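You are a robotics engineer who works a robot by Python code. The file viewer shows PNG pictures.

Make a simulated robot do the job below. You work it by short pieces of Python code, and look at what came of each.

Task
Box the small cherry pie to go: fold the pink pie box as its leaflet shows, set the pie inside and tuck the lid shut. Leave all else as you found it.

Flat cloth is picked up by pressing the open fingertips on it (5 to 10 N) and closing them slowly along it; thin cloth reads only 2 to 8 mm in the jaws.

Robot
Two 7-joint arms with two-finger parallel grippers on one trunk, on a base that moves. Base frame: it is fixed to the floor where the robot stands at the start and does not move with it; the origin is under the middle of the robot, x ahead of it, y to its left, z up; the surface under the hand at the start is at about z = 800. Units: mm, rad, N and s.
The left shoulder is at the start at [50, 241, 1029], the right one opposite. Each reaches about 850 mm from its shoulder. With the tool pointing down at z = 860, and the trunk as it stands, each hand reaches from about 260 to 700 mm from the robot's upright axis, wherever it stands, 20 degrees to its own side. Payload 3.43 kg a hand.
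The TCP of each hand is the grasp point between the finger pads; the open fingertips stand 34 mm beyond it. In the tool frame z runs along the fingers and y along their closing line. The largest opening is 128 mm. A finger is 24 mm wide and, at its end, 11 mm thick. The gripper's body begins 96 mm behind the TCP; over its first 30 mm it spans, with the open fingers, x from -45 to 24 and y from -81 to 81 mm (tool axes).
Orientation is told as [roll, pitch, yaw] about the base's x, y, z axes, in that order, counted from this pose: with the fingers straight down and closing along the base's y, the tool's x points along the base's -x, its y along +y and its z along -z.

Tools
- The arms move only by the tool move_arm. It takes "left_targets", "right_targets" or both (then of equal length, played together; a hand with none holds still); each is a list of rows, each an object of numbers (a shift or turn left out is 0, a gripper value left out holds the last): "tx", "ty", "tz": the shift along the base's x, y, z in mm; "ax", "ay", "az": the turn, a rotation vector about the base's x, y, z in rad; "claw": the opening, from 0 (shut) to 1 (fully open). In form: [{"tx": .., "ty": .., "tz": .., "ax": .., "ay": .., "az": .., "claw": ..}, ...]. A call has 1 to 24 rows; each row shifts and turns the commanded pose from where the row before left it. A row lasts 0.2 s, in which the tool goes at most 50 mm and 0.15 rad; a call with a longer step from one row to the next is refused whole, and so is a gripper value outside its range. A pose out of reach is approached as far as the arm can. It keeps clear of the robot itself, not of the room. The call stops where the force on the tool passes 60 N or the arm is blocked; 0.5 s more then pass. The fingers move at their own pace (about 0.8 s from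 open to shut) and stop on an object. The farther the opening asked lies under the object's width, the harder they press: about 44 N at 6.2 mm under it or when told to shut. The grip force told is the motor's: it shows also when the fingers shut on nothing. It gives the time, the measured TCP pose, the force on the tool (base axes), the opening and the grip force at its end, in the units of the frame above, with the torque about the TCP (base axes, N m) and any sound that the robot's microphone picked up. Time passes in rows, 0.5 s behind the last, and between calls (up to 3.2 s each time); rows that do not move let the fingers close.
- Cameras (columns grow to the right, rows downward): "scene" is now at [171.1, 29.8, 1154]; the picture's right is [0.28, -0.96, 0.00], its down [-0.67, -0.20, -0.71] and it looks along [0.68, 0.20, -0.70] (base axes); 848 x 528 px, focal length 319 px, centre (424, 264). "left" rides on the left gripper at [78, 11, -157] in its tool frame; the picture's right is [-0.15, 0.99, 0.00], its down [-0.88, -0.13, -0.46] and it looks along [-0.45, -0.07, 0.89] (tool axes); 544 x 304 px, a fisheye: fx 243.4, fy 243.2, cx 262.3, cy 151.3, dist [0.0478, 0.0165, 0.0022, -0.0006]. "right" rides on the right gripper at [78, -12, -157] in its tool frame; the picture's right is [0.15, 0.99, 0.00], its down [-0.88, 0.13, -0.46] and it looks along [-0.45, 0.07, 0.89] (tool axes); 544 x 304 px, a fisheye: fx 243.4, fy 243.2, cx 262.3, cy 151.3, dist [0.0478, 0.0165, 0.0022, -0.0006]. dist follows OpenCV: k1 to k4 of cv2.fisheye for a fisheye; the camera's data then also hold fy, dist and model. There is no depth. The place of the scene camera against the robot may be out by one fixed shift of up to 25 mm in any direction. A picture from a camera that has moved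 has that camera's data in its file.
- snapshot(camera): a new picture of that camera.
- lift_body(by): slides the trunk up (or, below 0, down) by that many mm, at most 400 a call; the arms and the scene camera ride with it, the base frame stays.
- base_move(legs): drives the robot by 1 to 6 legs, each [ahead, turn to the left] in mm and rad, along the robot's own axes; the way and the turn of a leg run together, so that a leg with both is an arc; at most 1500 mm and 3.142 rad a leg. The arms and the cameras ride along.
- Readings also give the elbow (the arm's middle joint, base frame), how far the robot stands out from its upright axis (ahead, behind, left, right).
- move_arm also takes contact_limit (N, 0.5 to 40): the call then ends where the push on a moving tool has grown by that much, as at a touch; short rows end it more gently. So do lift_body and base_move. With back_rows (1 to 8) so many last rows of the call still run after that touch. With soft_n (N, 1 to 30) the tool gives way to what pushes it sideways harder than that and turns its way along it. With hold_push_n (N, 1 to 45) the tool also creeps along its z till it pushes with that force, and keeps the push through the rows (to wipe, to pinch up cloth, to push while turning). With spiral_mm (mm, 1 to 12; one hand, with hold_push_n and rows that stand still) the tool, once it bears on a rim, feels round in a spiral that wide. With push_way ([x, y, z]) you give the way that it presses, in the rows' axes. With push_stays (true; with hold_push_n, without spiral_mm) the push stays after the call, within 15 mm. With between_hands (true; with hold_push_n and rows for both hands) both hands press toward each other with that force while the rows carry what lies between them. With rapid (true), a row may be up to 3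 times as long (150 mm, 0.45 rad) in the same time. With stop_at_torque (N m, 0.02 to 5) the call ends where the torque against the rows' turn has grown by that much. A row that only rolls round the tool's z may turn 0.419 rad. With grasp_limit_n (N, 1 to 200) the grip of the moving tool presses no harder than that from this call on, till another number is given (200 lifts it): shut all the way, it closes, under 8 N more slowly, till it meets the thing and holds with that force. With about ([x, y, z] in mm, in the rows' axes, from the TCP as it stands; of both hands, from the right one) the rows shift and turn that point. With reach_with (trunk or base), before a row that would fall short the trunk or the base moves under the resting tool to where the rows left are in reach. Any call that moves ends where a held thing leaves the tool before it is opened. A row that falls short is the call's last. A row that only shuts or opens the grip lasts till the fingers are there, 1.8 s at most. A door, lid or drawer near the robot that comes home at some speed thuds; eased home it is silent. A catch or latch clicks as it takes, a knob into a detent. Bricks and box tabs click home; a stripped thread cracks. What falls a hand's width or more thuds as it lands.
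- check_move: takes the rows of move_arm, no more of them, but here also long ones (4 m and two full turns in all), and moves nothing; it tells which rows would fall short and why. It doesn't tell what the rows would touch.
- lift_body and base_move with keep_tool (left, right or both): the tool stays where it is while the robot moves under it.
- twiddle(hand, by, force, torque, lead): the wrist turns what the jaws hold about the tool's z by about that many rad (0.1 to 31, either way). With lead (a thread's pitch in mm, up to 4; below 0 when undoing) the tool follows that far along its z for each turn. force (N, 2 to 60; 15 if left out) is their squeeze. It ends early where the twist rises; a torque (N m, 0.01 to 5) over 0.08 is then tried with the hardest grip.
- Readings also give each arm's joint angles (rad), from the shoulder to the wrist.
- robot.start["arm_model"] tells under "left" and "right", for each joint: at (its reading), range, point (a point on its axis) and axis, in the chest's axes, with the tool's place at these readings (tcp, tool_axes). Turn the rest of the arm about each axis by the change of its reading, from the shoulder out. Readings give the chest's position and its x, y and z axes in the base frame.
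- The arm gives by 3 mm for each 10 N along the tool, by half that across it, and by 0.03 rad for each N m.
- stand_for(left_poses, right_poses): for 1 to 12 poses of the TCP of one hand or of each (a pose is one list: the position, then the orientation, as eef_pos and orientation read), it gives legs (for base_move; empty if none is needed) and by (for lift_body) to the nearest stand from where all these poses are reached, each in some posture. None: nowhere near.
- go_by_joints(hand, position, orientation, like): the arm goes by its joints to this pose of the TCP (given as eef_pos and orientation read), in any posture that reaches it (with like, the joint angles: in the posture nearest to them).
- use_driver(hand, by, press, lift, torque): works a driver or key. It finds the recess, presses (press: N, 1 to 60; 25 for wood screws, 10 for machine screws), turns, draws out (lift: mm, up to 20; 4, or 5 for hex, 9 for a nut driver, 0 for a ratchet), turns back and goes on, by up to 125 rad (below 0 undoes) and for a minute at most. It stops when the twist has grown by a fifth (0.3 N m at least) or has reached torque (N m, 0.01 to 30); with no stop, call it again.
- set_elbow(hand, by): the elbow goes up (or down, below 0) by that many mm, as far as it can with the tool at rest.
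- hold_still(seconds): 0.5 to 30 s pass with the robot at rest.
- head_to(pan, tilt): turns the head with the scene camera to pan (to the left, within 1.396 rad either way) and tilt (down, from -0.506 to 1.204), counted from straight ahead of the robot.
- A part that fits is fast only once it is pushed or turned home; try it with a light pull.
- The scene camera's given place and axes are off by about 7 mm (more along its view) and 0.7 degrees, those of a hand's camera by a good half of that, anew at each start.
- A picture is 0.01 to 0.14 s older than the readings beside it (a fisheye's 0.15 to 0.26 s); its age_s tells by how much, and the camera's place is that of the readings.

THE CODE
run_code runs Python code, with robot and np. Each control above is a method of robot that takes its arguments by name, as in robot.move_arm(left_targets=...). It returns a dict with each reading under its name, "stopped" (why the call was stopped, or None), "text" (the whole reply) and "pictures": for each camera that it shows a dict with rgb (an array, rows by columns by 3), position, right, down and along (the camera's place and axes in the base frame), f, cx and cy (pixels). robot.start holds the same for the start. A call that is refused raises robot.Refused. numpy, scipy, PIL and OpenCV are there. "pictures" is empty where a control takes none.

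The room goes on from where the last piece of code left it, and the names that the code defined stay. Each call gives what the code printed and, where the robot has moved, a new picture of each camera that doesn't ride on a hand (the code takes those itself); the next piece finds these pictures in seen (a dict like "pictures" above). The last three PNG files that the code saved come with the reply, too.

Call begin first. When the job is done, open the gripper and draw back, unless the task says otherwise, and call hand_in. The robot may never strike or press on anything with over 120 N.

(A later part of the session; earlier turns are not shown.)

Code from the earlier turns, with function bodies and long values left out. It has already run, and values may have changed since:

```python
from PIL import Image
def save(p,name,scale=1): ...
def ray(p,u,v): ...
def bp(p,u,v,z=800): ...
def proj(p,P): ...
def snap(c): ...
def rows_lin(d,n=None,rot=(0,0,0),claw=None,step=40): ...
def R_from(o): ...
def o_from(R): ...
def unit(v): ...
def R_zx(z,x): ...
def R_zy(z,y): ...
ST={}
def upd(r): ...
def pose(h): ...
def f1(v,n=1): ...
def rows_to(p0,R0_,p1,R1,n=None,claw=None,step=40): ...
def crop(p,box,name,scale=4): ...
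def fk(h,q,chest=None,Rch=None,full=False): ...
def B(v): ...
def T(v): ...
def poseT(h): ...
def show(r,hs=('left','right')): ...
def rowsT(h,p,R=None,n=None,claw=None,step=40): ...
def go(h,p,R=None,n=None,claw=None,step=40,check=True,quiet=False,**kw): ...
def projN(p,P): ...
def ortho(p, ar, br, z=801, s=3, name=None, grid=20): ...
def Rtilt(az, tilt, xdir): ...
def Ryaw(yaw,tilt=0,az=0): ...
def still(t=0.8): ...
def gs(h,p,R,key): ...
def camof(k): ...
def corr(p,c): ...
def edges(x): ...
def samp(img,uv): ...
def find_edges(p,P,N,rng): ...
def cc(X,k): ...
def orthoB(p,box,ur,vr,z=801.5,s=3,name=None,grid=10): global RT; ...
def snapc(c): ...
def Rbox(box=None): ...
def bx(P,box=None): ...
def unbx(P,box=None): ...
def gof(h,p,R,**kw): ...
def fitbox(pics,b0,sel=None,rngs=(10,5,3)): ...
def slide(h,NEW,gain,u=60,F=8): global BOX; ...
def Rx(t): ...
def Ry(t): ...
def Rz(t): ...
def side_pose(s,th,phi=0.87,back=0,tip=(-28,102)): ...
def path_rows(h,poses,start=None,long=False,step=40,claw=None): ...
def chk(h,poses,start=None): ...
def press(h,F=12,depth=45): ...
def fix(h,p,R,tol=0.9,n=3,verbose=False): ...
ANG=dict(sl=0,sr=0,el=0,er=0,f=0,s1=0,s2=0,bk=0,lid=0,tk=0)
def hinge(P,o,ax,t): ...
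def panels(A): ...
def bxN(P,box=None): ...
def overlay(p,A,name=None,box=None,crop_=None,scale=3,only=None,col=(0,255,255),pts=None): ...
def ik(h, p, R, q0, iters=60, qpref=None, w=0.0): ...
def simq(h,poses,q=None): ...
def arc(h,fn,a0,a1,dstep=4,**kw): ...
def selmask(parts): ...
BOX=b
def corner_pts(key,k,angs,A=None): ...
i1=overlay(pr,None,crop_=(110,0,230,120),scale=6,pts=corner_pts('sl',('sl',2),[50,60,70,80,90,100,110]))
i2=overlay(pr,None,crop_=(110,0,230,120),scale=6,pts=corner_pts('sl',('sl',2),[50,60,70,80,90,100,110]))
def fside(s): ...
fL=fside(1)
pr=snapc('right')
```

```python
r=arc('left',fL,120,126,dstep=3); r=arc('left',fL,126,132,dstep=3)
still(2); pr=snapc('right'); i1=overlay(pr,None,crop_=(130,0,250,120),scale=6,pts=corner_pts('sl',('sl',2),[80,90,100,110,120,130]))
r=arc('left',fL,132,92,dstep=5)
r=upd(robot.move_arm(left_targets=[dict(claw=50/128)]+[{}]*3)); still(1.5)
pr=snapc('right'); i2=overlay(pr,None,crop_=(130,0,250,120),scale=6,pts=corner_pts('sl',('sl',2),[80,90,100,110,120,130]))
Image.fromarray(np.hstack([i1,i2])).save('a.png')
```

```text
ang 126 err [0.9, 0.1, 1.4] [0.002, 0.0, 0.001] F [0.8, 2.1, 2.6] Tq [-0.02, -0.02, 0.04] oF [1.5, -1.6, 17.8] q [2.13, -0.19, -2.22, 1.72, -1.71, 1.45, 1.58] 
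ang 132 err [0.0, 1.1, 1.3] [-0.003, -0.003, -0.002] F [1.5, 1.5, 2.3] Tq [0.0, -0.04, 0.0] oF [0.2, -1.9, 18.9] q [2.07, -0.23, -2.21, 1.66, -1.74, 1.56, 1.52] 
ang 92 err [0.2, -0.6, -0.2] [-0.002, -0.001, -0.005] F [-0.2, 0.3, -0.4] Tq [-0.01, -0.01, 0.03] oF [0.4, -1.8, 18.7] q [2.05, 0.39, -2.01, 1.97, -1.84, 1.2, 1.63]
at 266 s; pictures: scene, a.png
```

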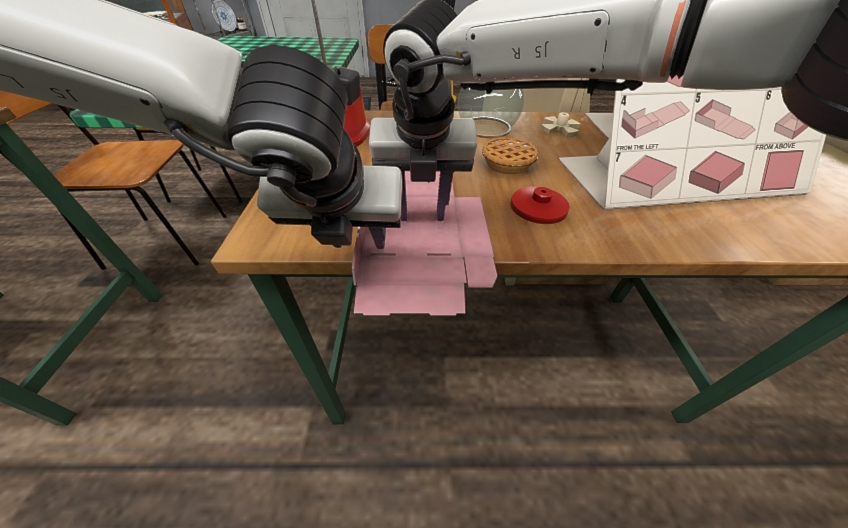

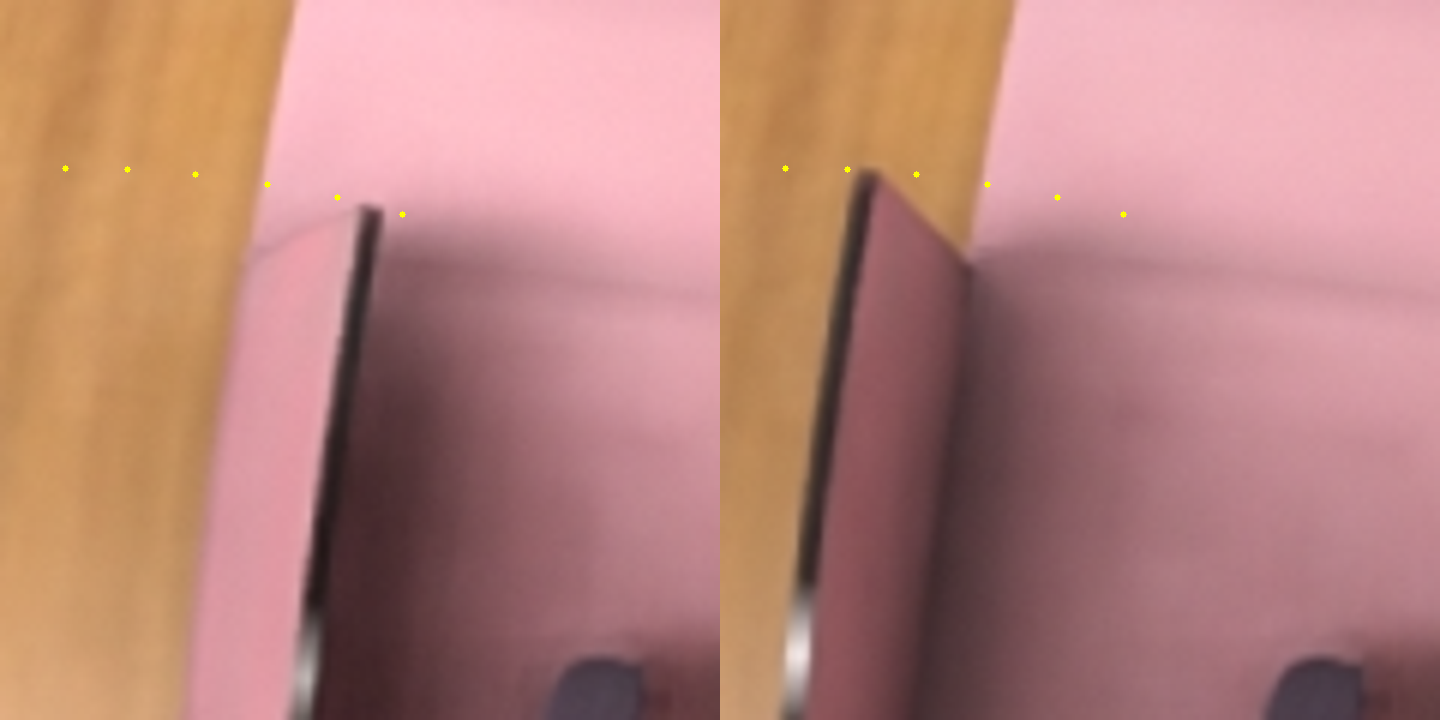

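```python
p0,Rc=poseT('left'); upd(robot.move_arm(left_targets=rows_lin(B(-Rc[:,2]*60+np.array([0,0,20])),n=4)))
go('left',bx([-40,130,130]),Rbox()@Ryaw(0,0.4),quiet=True)
upd(robot.move_arm(right_targets=rows_lin([0,0,90],n=4)))
still(); ps=snapc('scene'); pr=snapc('right'); BOX=fitbox([ps,pr],BOX,selmask(['sr','er','in','bk','lid','tk']))
def fside(s):
    def f(t,back=0):
        d=np.degrees(t)
        phi=np.radians(np.interp(d,[0,10,30,50,90,120],[60,66,78,78,58,50])); tu=np.interp(d,[40,70],[-26,6]); tv=np.interp(d,[90,120],[103,105])
        return side_pose(s,t,phi,back,tip=(tu,tv))
    return f
fR=fside(-1)
pp,Rp=fR(0,55)
go('right',bx([-20,-190,140]),Rbox()@Ryaw(0,0.3),quiet=True)
go('right',pp+np.array([0,0,120]),Rp,claw=0.22,quiet=True)
go('left',bx([88,14,110]),Rbox()@Ryaw(0,0.3),claw=0.39,quiet=True)
gof('left',bx([88,14,50]),Rbox()@Ryaw(0,0.3))
press('left',18,24)
chk('right',[(pp,Rp)]+[fR(np.radians(t)) for t in range(0,133,6)])
overlay(ps,dict(ANG,sl=92),'b.png',crop_=(300,170,520,330),scale=6);
```

```text
box [389.401, -64.792, 0.007] [73, 36] 0.2
left err [-0.1, 1.3, -0.4]
t=283.4 stopped=None chest z 1032.4
 left T-pos [475.8, -51.6, 838.4] z[0.31, 0.0, -0.95] y[0.01, -1.0, 0.0] F [-1.0, 2.8, 17.3] Tq [0.16, 0.05, -0.06] w 49.8 g 0.7
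    q [1.827, 0.099, -1.895, 1.169, -1.489, 1.248, 1.073] elbow [228.0, 187.0, 1106.0]
every row is in reach
at 283 s; pictures: scene, b.png
```

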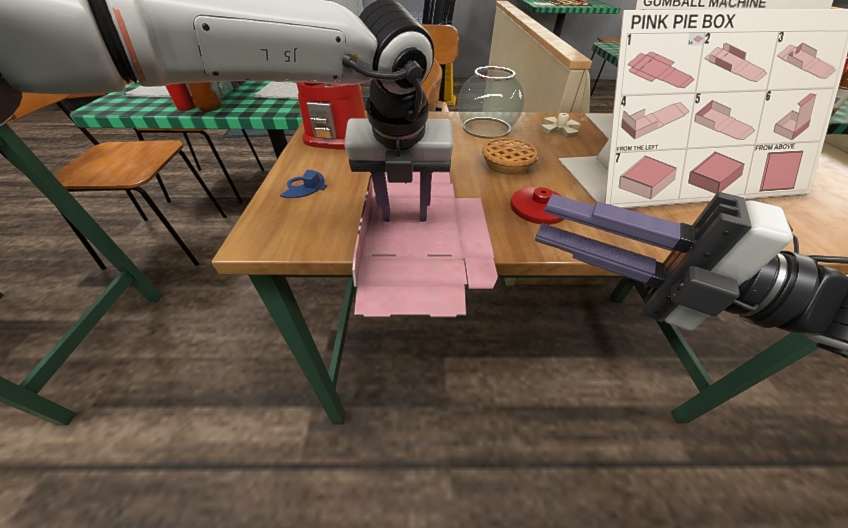

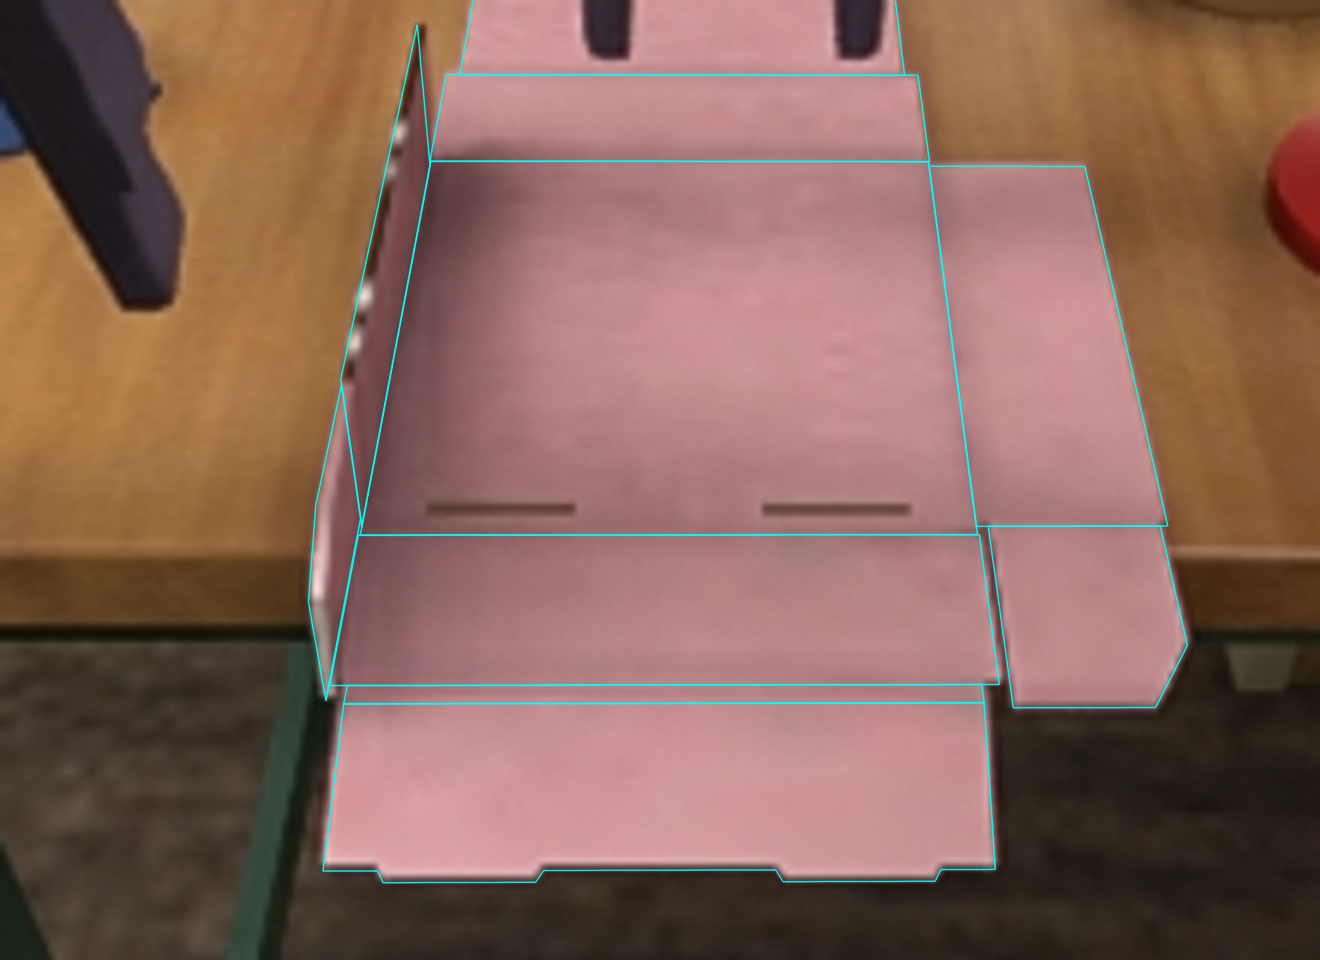

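```python
still(0.5); ps=snapc('scene'); pl=snapc('left'); BOX=fitbox([ps,pl],BOX,selmask(['sr','er','in','bk','lid','tk']))
pp,Rp=fR(0,55); gof('right',pp,Rp)
p,R=fR(0); go('right',p,R,n=6,quiet=True,contact_limit=4); print(ST['stopped']); still(0.5); print(fix('right',p,R))
r=upd(robot.move_arm(right_targets=[dict(claw=10/128)]+[{}]*3))
def arc2(h,fn,a0,a1,seg=16,**kw):
    n=int(np.ceil(abs(a1-a0)/seg)); aa=np.linspace(a0,a1,n+1)
    for i in range(n):
        try: arc(h,fn,aa[i],aa[i+1],**kw)
        except RuntimeError as e:
            if ST['stopped'] and 'held thing left' in ST['stopped']:
                p,R=fn(np.radians(aa[i+1])); go(h,p,R,step=5,quiet=True); print('resumed',f1(poseT(h)[0]-p))
            else: raise
arc2('right',fR,0,104)
still(); ps=snapc('scene'); pl=snapc('left'); b=fitbox([ps,pl],BOX,selmask(['in','bk','lid','tk']))
overlay(pl,dict(ANG,sl=92,sr=97),'a.png',scale=2.5);
```

```text
box [389.429, -65.302, 0.004] [59, 33] 0.31
right err [-0.1, -0.3, 0.1]
None
[ 0.5 -0.2 -0.5]
ang 14.857142857142858 err [-1.0, -1.6, 0.8] [0.002, 0.003, -0.0] F [-1.7, -0.1, -0.3] Tq [0.0, 0.03, 0.01] oF [0.2, 2.5, 17.9] q [1.48, 1.16, -2.0, 1.88, 0.23, 0.45, -0.68] 
ang 29.714285714285715 err [-0.6, -1.1, -0.3] [-0.004, 0.005, 0.002] F [-3.6, -1.4, -2.4] Tq [0.01, 0.08, 0.01] oF [0.0, 2.6, 18.8] q [1.89, 1.02, -2.29, 1.84, -0.17, 0.52, -0.17] 
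ang 44.57142857142857 err [-3.4, -1.4, 0.5] [-0.003, 0.006, 0.002] F [-5.1, -2.9, -1.6] Tq [0.02, 0.1, -0.02] oF [1.7, 3.2, 17.3] q [2.17, 0.85, -2.44, 1.89, -0.48, 0.48, 0.27] 
ang 59.42857142857143 err [-3.1, -1.7, -1.9] [0.008, 0.019, -0.002] F [0.3, -2.7, -1.2] Tq [-0.02, -0.0, -0.02] oF [0.6, 2.4, 16.7] q [2.34, 0.6, -2.55, 1.92, -0.75, 0.41, 0.69] ['stopped in row 6 (right hand): the held thing left the tool; the commanded pose is now the measured one']
resumed [-1.5, -1.9, -1.2]
ang 74.28571428571429 err [1.8, -1.7, -0.9] [-0.002, -0.006, -0.002] F [-0.9, -1.4, -1.1] Tq [-0.04, -0.01, -0.05] oF [1.6, 2.6, 16.5] q [2.44, 0.33, -2.56, 1.97, -1.27, 0.43, 1.33] 
ang 89.14285714285714 err [-0.5, 0.4, 1.7] [-0.004, -0.006, -0.0] F [1.4, -2.0, 0.1] Tq [-0.02, 0.01, -0.02] oF [0.9, 3.4, 18.3] q [2.43, 0.15, -2.44, 1.99, -1.6, 0.7, 1.71] 
ang 104.0 err [-0.8, -0.3, 1.8] [-0.005, -0.003, 0.008] F [0.9, -2.8, 0.6] Tq [-0.02, 0.03, -0.05] oF [0.7, 2.9, 18.8] q [2.35, 0.0, -2.33, 1.91, -1.63, 1.0, 1.71] 
box [391.364, -65.276, 0.017] [24, 12] 0.18
at 303 s; pictures: scene, a.png
```

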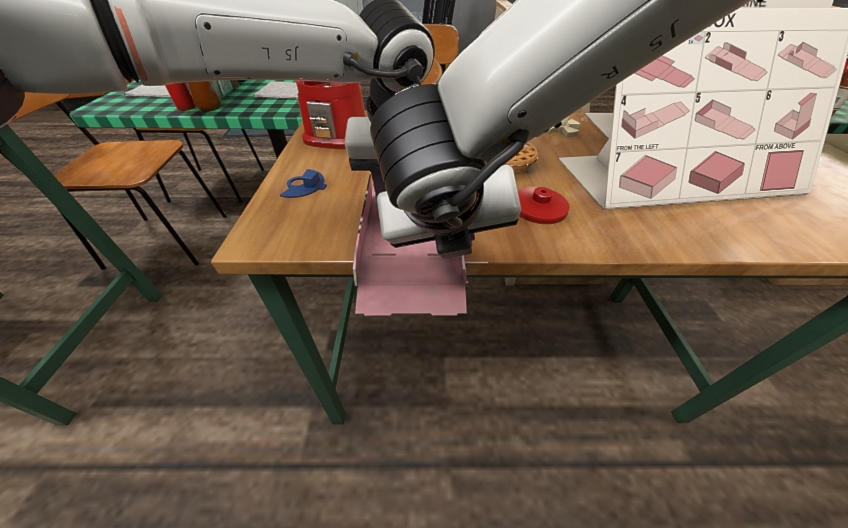

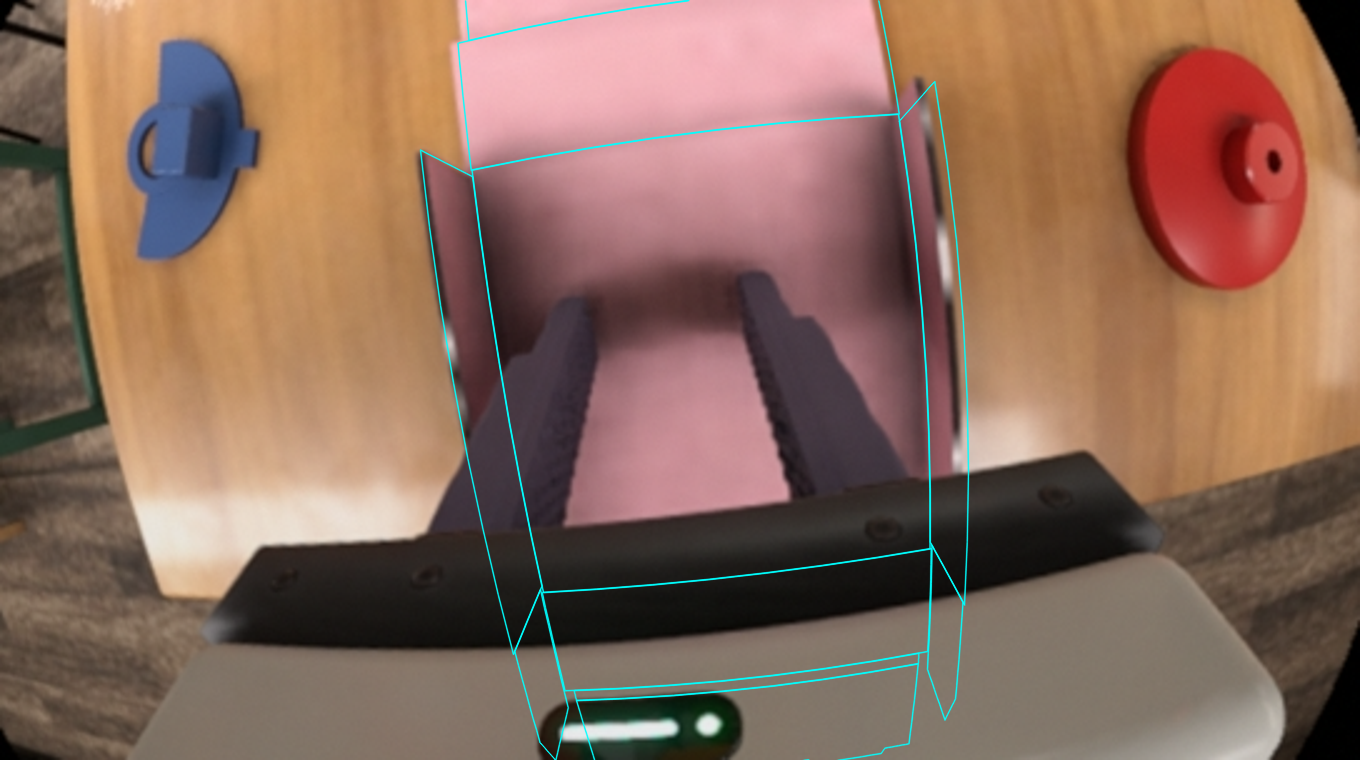

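```python
BOX=b
r=upd(robot.move_arm(right_targets=[dict(claw=7/128)]+[{}]*3))
print(fix('right',*fR(np.radians(104))))
arc2('right',fR,104,120,dstep=4); arc2('right',fR,120,127,dstep=3)
still(1.5); pl=snapc('left'); i1=overlay(pl,None,crop_=(290,0,410,120),scale=6,pts=corner_pts('sr',('sr',2),[80,90,100,110,120,130]))
arc2('right',fR,127,92,seg=40,dstep=5)
r=upd(robot.move_arm(right_targets=[dict(claw=50/128)]+[{}]*3)); still(1.5)
pl=snapc('left'); i2=overlay(pl,None,crop_=(290,0,410,120),scale=6,pts=corner_pts('sr',('sr',2),[80,90,100,110,120,130]))
Image.fromarray(np.hstack([i1,i2])).save('a.png')
```

```text
[ 0.3 -0.9 -1.1]
ang 120.0 err [1.8, -1.4, 0.4] [-0.0, 0.0, -0.002] F [0.8, -2.0, 0.2] Tq [0.02, -0.04, -0.01] oF [0.4, 2.7, 17.6] q [2.2, -0.13, -2.24, 1.8, -1.72, 1.33, 1.64] 
ang 127.0 err [1.4, -0.4, -0.6] [0.0, 0.0, -0.007] F [1.7, -2.4, 3.1] Tq [-0.01, -0.02, -0.05] oF [0.5, 3.5, 17.6] q [2.1, -0.17, -2.2, 1.72, -1.76, 1.49, 1.56] 
ang 92.0 err [0.3, 1.5, -1.5] [-0.003, 0.0, 0.003] F [0.2, -1.5, 0.2] Tq [0.02, -0.04, 0.0] oF [0.1, 2.2, 17.3] q [2.11, 0.36, -2.08, 1.96, -1.81, 1.13, 1.63]
at 315 s; pictures: scene, a.png
```

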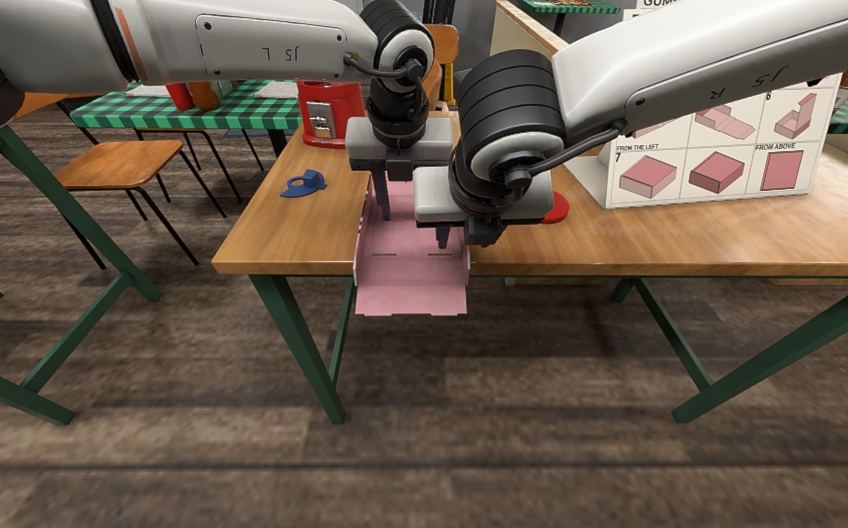

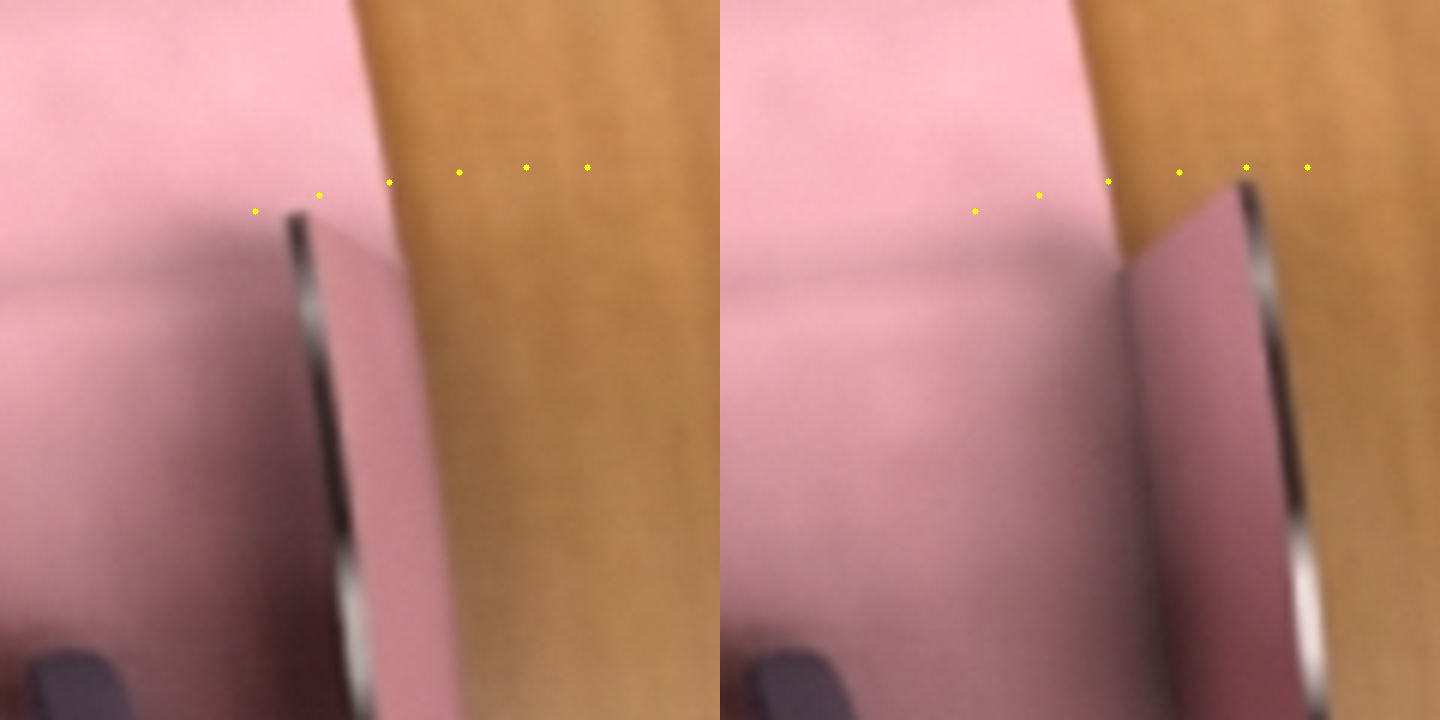

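```python
p0,Rc=poseT('right'); upd(robot.move_arm(right_targets=rows_lin(B(-Rc[:,2]*60+np.array([0,0,20])),n=4)))
upd(robot.move_arm(right_targets=[dict(claw=0)]))
def ear_pose(s,al,tilt=0.8,zc=26,extra=0):
    # s=+1 left ear, -1 right ear; the front edge of the shut tips touches the ear's outer face
    d=np.array([-np.cos(al),-s*np.sin(al),0]); n=np.array([-np.sin(al),s*np.cos(al),0])
    r=np.interp(np.degrees(al),[0,90,125],[38,38,45])
    e=np.array([0,s*76.5,zc])+r*d+n*(1+extra+10.5*abs(n[1]))
    R=Ryaw(0,tilt); p=e-R@np.array([12,0,34.])
    return bx(p),Rbox()@R
for s in (-1,1):
    p,R=ear_pose(s,0,extra=10)
    chk('right',[(p+np.array([0,0,70]),R),(p,R)]+[ear_pose(s,np.radians(t)) for t in range(0,131,10)])
still(); ps=snapc('scene'); pl=snapc('left'); BOX=fitbox([ps,pl],BOX,selmask(['in','bk','lid','tk']))
```

```text
every row is in reach
every row is in reach
box [390.949, -65.252, 0.015] [27, 12] 0.14
at 318 s; pictures: scene
```

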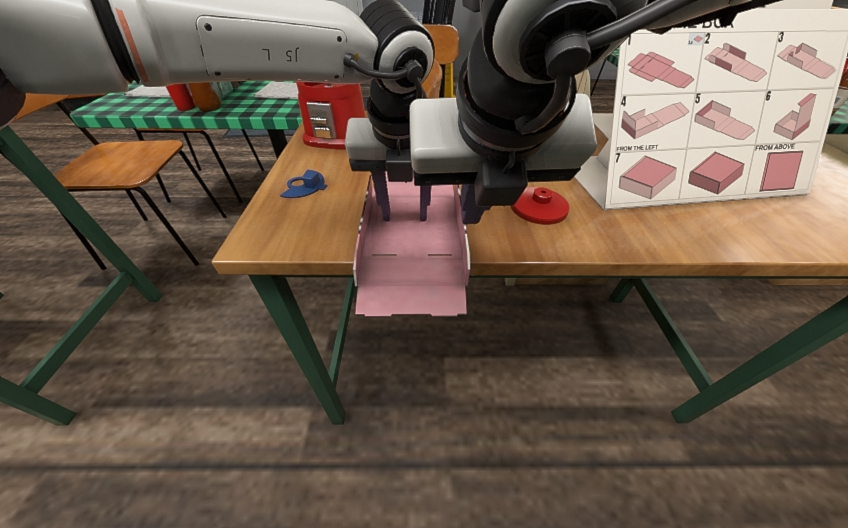

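```python
p,R=ear_pose(-1,0,extra=12)
go('right',p+np.array([0,0,60]),R,quiet=True); gof('right',p,R)
fE=lambda t: ear_pose(-1,t)
go('right',*fE(0),n=3,quiet=True)
arc2('right',fE,0,90,seg=30,dstep=5)
still(); pr=snapc('right'); overlay(pr,dict(ANG,sl=92,sr=90,er=90),'a.png',scale=2.5,only=['base','sr','er','sl','el']);
```

```text
right err [0.7, 1.4, -0.5]
ang 30.0 err [0.8, -1.7, 0.6] [0.004, -0.005, -0.002] F [-0.4, -1.3, -0.2] Tq [-0.01, 0.04, -0.02] oF [0.9, 3.4, 17.5] q [2.1, 0.3, -2.13, 2.31, -2.23, 1.3, 2.16] 
ang 60.0 err [-1.1, -2.0, -0.1] [0.006, -0.008, -0.001] F [-0.8, -0.9, -0.8] Tq [0.0, -0.04, -0.02] oF [0.4, 3.0, 17.9] q [2.08, 0.25, -2.12, 2.23, -2.2, 1.29, 2.15] 
ang 90.0 err [-0.8, -0.1, -0.2] [0.005, -0.005, -0.001] F [-1.5, 0.7, -0.6] Tq [0.01, 0.02, -0.01] oF [0.3, 3.0, 18.2] q [2.07, 0.23, -2.12, 2.13, -2.19, 1.24, 2.09]
at 329 s; pictures: scene, a.png
```

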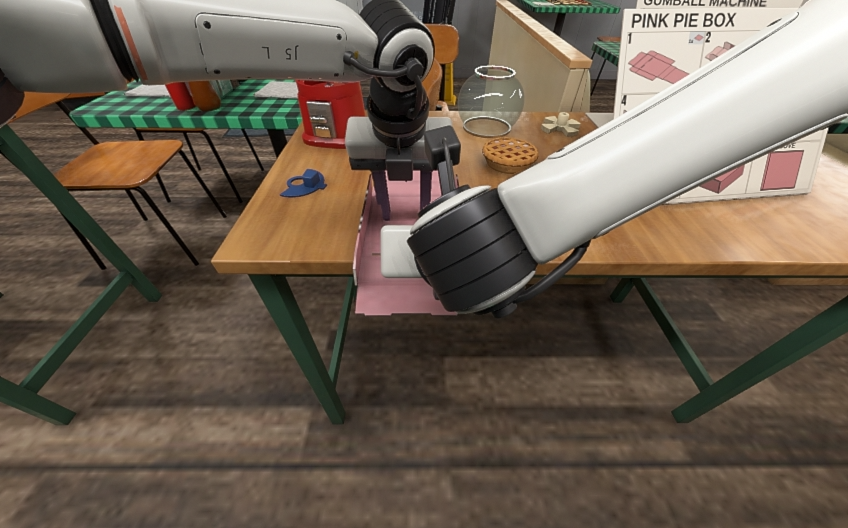

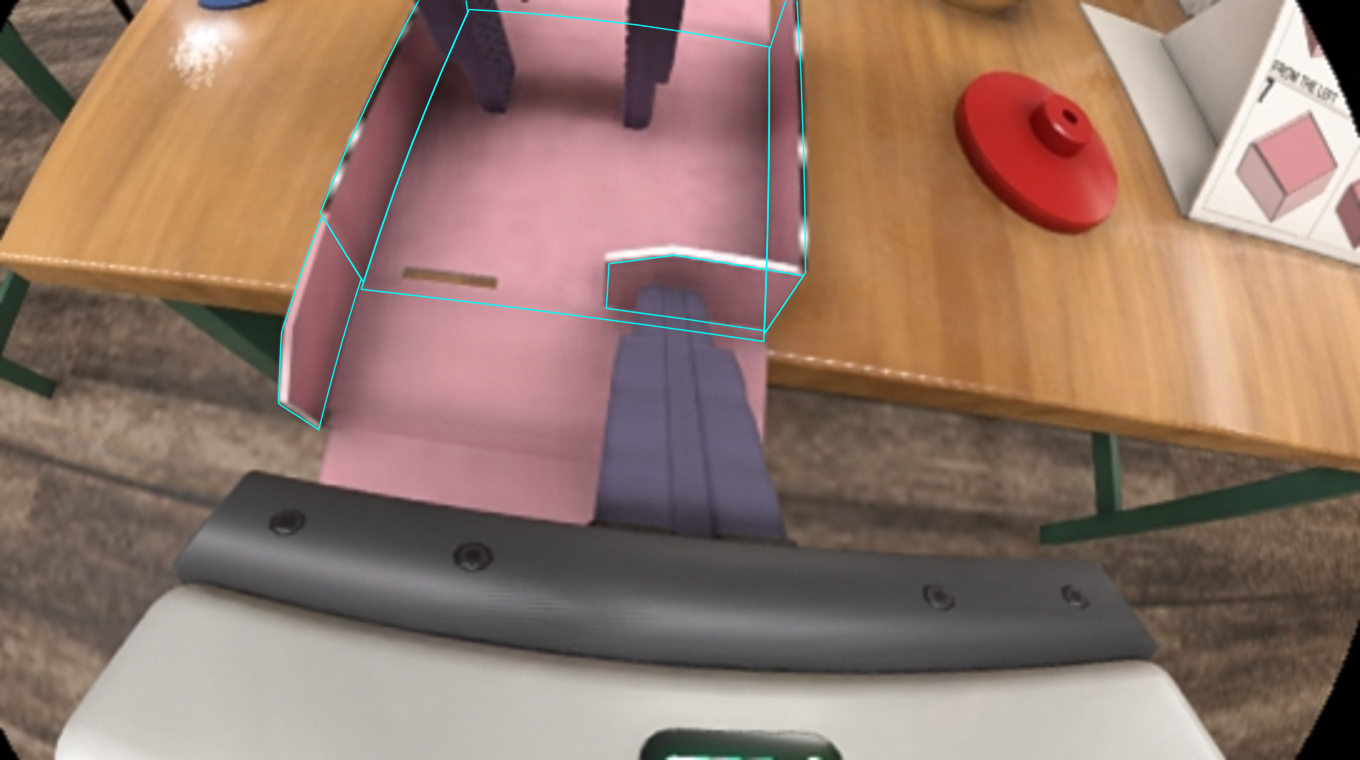

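```python
arc2('right',fE,90,118,seg=30,dstep=4); still(1.0)
pr=snapc('right'); i1=overlay(pr,dict(ANG,sl=92,sr=90,er=118),crop_=(100,20,400,200),scale=3,only=['base','sr','er','sl','el'])
p0,Rc=poseT('right'); upd(robot.move_arm(right_targets=rows_lin(B([-45,0,10]),n=5))); still(1.0)
pr=snapc('right'); i2=overlay(pr,dict(ANG,sl=92,sr=90,er=86),crop_=(100,20,400,200),scale=3,only=['base','sr','er','sl','el'])
Image.fromarray(np.vstack([i1,i2])).save('a.png')
```

```text
ang 118.0 err [0.9, -1.8, -0.3] [0.006, -0.005, -0.001] F [-0.9, 0.4, 0.4] Tq [0.0, -0.02, 0.05] oF [1.6, 2.9, 18.0] q [2.06, 0.23, -2.12, 2.08, -2.19, 1.21, 2.04]
at 334 s; pictures: scene, a.png
```

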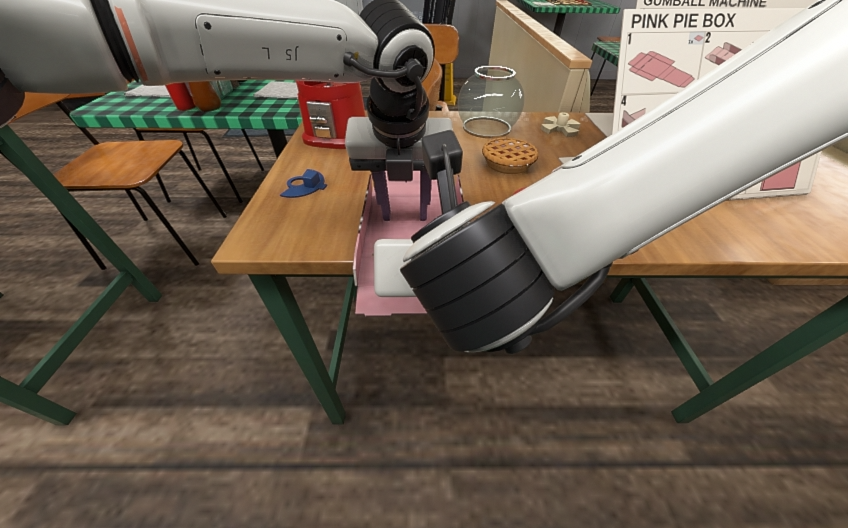

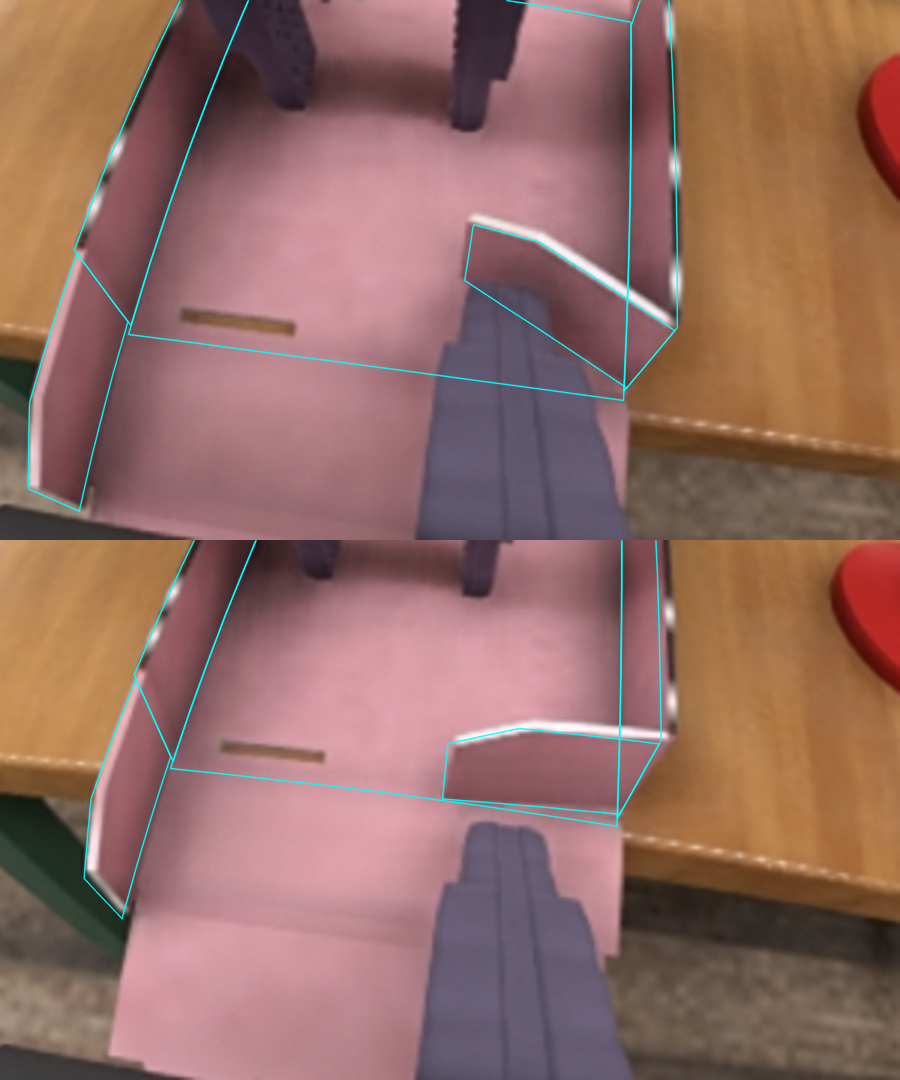

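```python
p0,Rc=poseT('right'); go('right',p0+np.array([0,0,55]),quiet=True)
p,R=ear_pose(1,0,extra=12)
go('right',p+np.array([0,0,65]),R,quiet=True); gof('right',p,R)
fE=lambda t: ear_pose(1,t)
go('right',*fE(0),n=3,quiet=True)
arc2('right',fE,0,90,seg=30,dstep=5)
arc2('right',fE,90,118,seg=30,dstep=4); still(1.0)
pr=snapc('right'); i1=overlay(pr,dict(ANG,sl=92,sr=90,er=86,el=118),crop_=(150,20,450,200),scale=3,only=['base','sr','er','sl','el'])
p0,Rc=poseT('right'); upd(robot.move_arm(right_targets=rows_lin(B([-35,-40,20]),n=5))); still(1.0)
pr=snapc('right'); i2=overlay(pr,dict(ANG,sl=92,sr=90,er=86,el=86),crop_=(120,20,420,200),scale=3,only=['base','sr','er','sl','el'])
Image.fromarray(np.vstack([i1,i2])).save('a.png')
```

```text
right err [0.3, 0.3, -0.1]
ang 30.0 err [0.6, 1.0, 0.6] [0.001, 0.007, 0.007] F [-0.4, 0.5, 0.4] Tq [0.01, 0.04, -0.03] oF [0.0, 2.6, 17.7] q [2.07, -0.12, -2.01, 1.93, -2.01, 1.31, 2.16] 
ang 60.0 err [0.6, 0.9, 0.1] [0.003, 0.004, 0.007] F [-1.3, 1.0, 1.4] Tq [0.0, -0.04, 0.03] oF [1.3, 1.1, 17.3] q [2.07, -0.06, -2.04, 1.96, -2.04, 1.28, 2.15] 
ang 90.0 err [0.4, 1.1, -0.6] [0.001, 0.005, 0.005] F [-0.6, 0.7, -0.3] Tq [-0.0, 0.02, 0.0] oF [0.8, 1.5, 18.4] q [2.06, -0.03, -2.07, 1.92, -2.05, 1.23, 2.09] 
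ang 118.0 err [1.1, -0.6, 0.1] [0.001, 0.005, 0.003] F [-1.1, 0.3, 1.1] Tq [-0.02, 0.02, 0.01] oF [1.9, 1.1, 17.7] q [2.05, -0.0, -2.08, 1.89, -2.06, 1.2, 2.05]
at 351 s; pictures: scene, a.png
```

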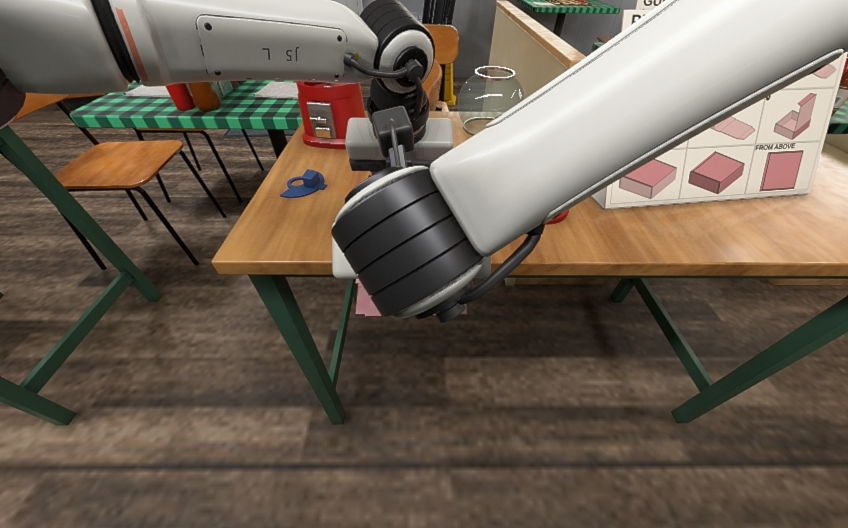

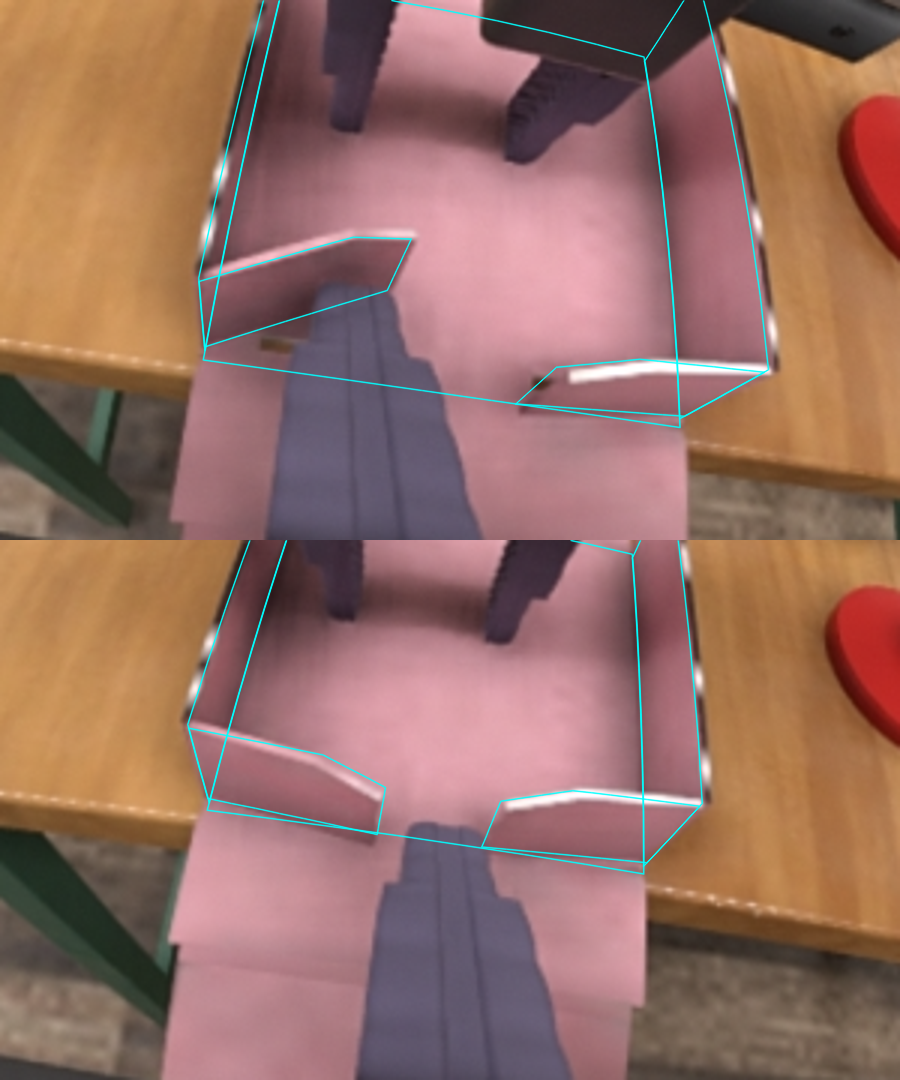

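```python
RF=R_zx([0.5,0.866,0],[0.866,-0.5,0])
print(RF[:,1])
def fpush(be,r=75,v=-30):
    # upper front corner of the shut tips on an arc about the front crease
    c=np.array([-3-r*np.cos(be),v,1+r*np.sin(be)])+1.0*np.array([-np.sin(be),0,-np.cos(be)])
    p=c-RF[:,0]*12-RF[:,2]*34-np.array([0,0,10.5])
    return bx(p),Rbox()@RF
p0,Rc=poseT('right'); go('right',p0+np.array([-10,-130,50]),quiet=True)
pa,Ra=fpush(np.radians(-10),v=-110); pb,Rb=fpush(np.radians(-10))
ok=chk('right',[(pa+np.array([0,0,120]),Ra),(pa,Ra),(pb,Rb)]+[fpush(np.radians(t)) for t in range(0,111,10)])
if ok:
    go('right',pa+np.array([0,0,120]),Ra,quiet=True); gof('right',pa,Ra)
    go('right',pb,Rb,n=6,contact_limit=3); still()
    save(snapc('right'),'a.png',2)
```

```text
[ 0.  0. -1.]
every row is in reach
right err [0.4, -0.7, 0.2]
t=361.2 stopped=None chest z 1033.4
 right T-pos [287.3, -117.7, 776.6] z[0.49, 0.87, -0.0] y[-0.0, -0.0, -1.0] F [-0.9, 0.0, 0.4] Tq [0.02, 0.0, -0.01] w 0.0 g 34.0
    q [0.255, 0.949, -0.944, 2.032, 0.105, 0.234, -0.942] elbow [-15.0, -552.0, 848.0]
at 362 s; pictures: scene, a.png
```

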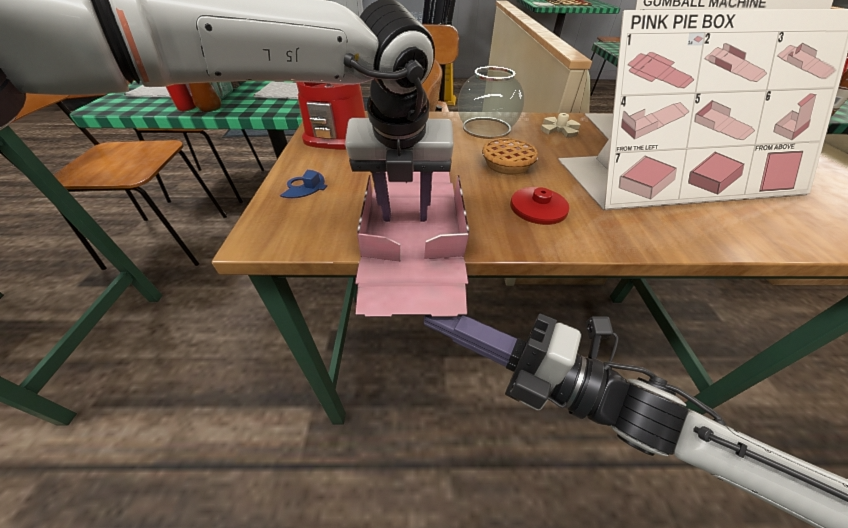

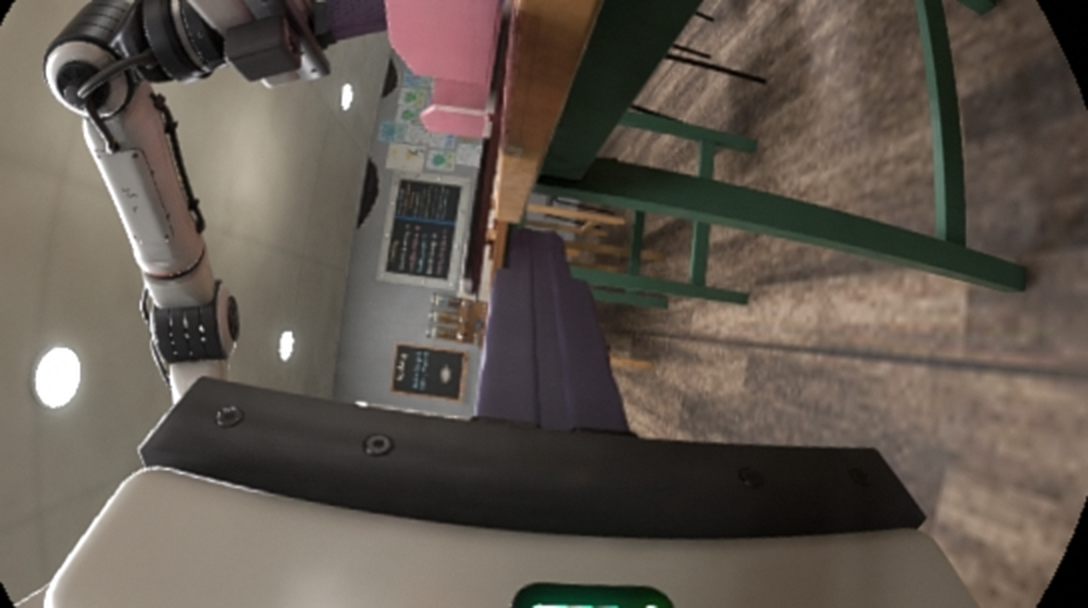

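```python
arc2('right',fpush,-10,50,seg=20,dstep=4); still()
ps=snapc('scene'); overlay(ps,dict(ANG,sl=91,sr=88,er=85,el=85,f=45,s1=6,s2=6),'b.png',crop_=(320,170,520,330),scale=6,only=['f','sp','in','base']); save(snapc('right'),'a.png',2)
```

```text
ang 10.0 err [0.9, 1.8, 1.7] [-0.001, 0.002, -0.001] F [0.8, 0.0, -1.2] Tq [0.03, 0.02, -0.01] oF [0.3, 1.4, 17.7] q [0.29, 0.99, -0.94, 2.11, 0.12, 0.18, -0.9] 
ang 30.0 err [-0.5, 1.5, 1.6] [-0.004, 0.003, -0.001] F [0.1, 0.8, -2.9] Tq [-0.06, 0.08, -0.04] oF [-0.2, 2.1, 17.2] q [0.37, 1.02, -0.96, 2.15, 0.14, 0.13, -0.85] 
ang 50.0 err [-1.6, 0.6, 2.3] [-0.001, 0.0, 0.002] F [-2.1, -0.1, -1.1] Tq [-0.02, 0.02, 0.04] oF [-0.4, 1.2, 18.5] q [0.5, 1.03, -1.01, 2.14, 0.15, 0.11, -0.79]
at 367 s; pictures: scene, b.png, a.png
```

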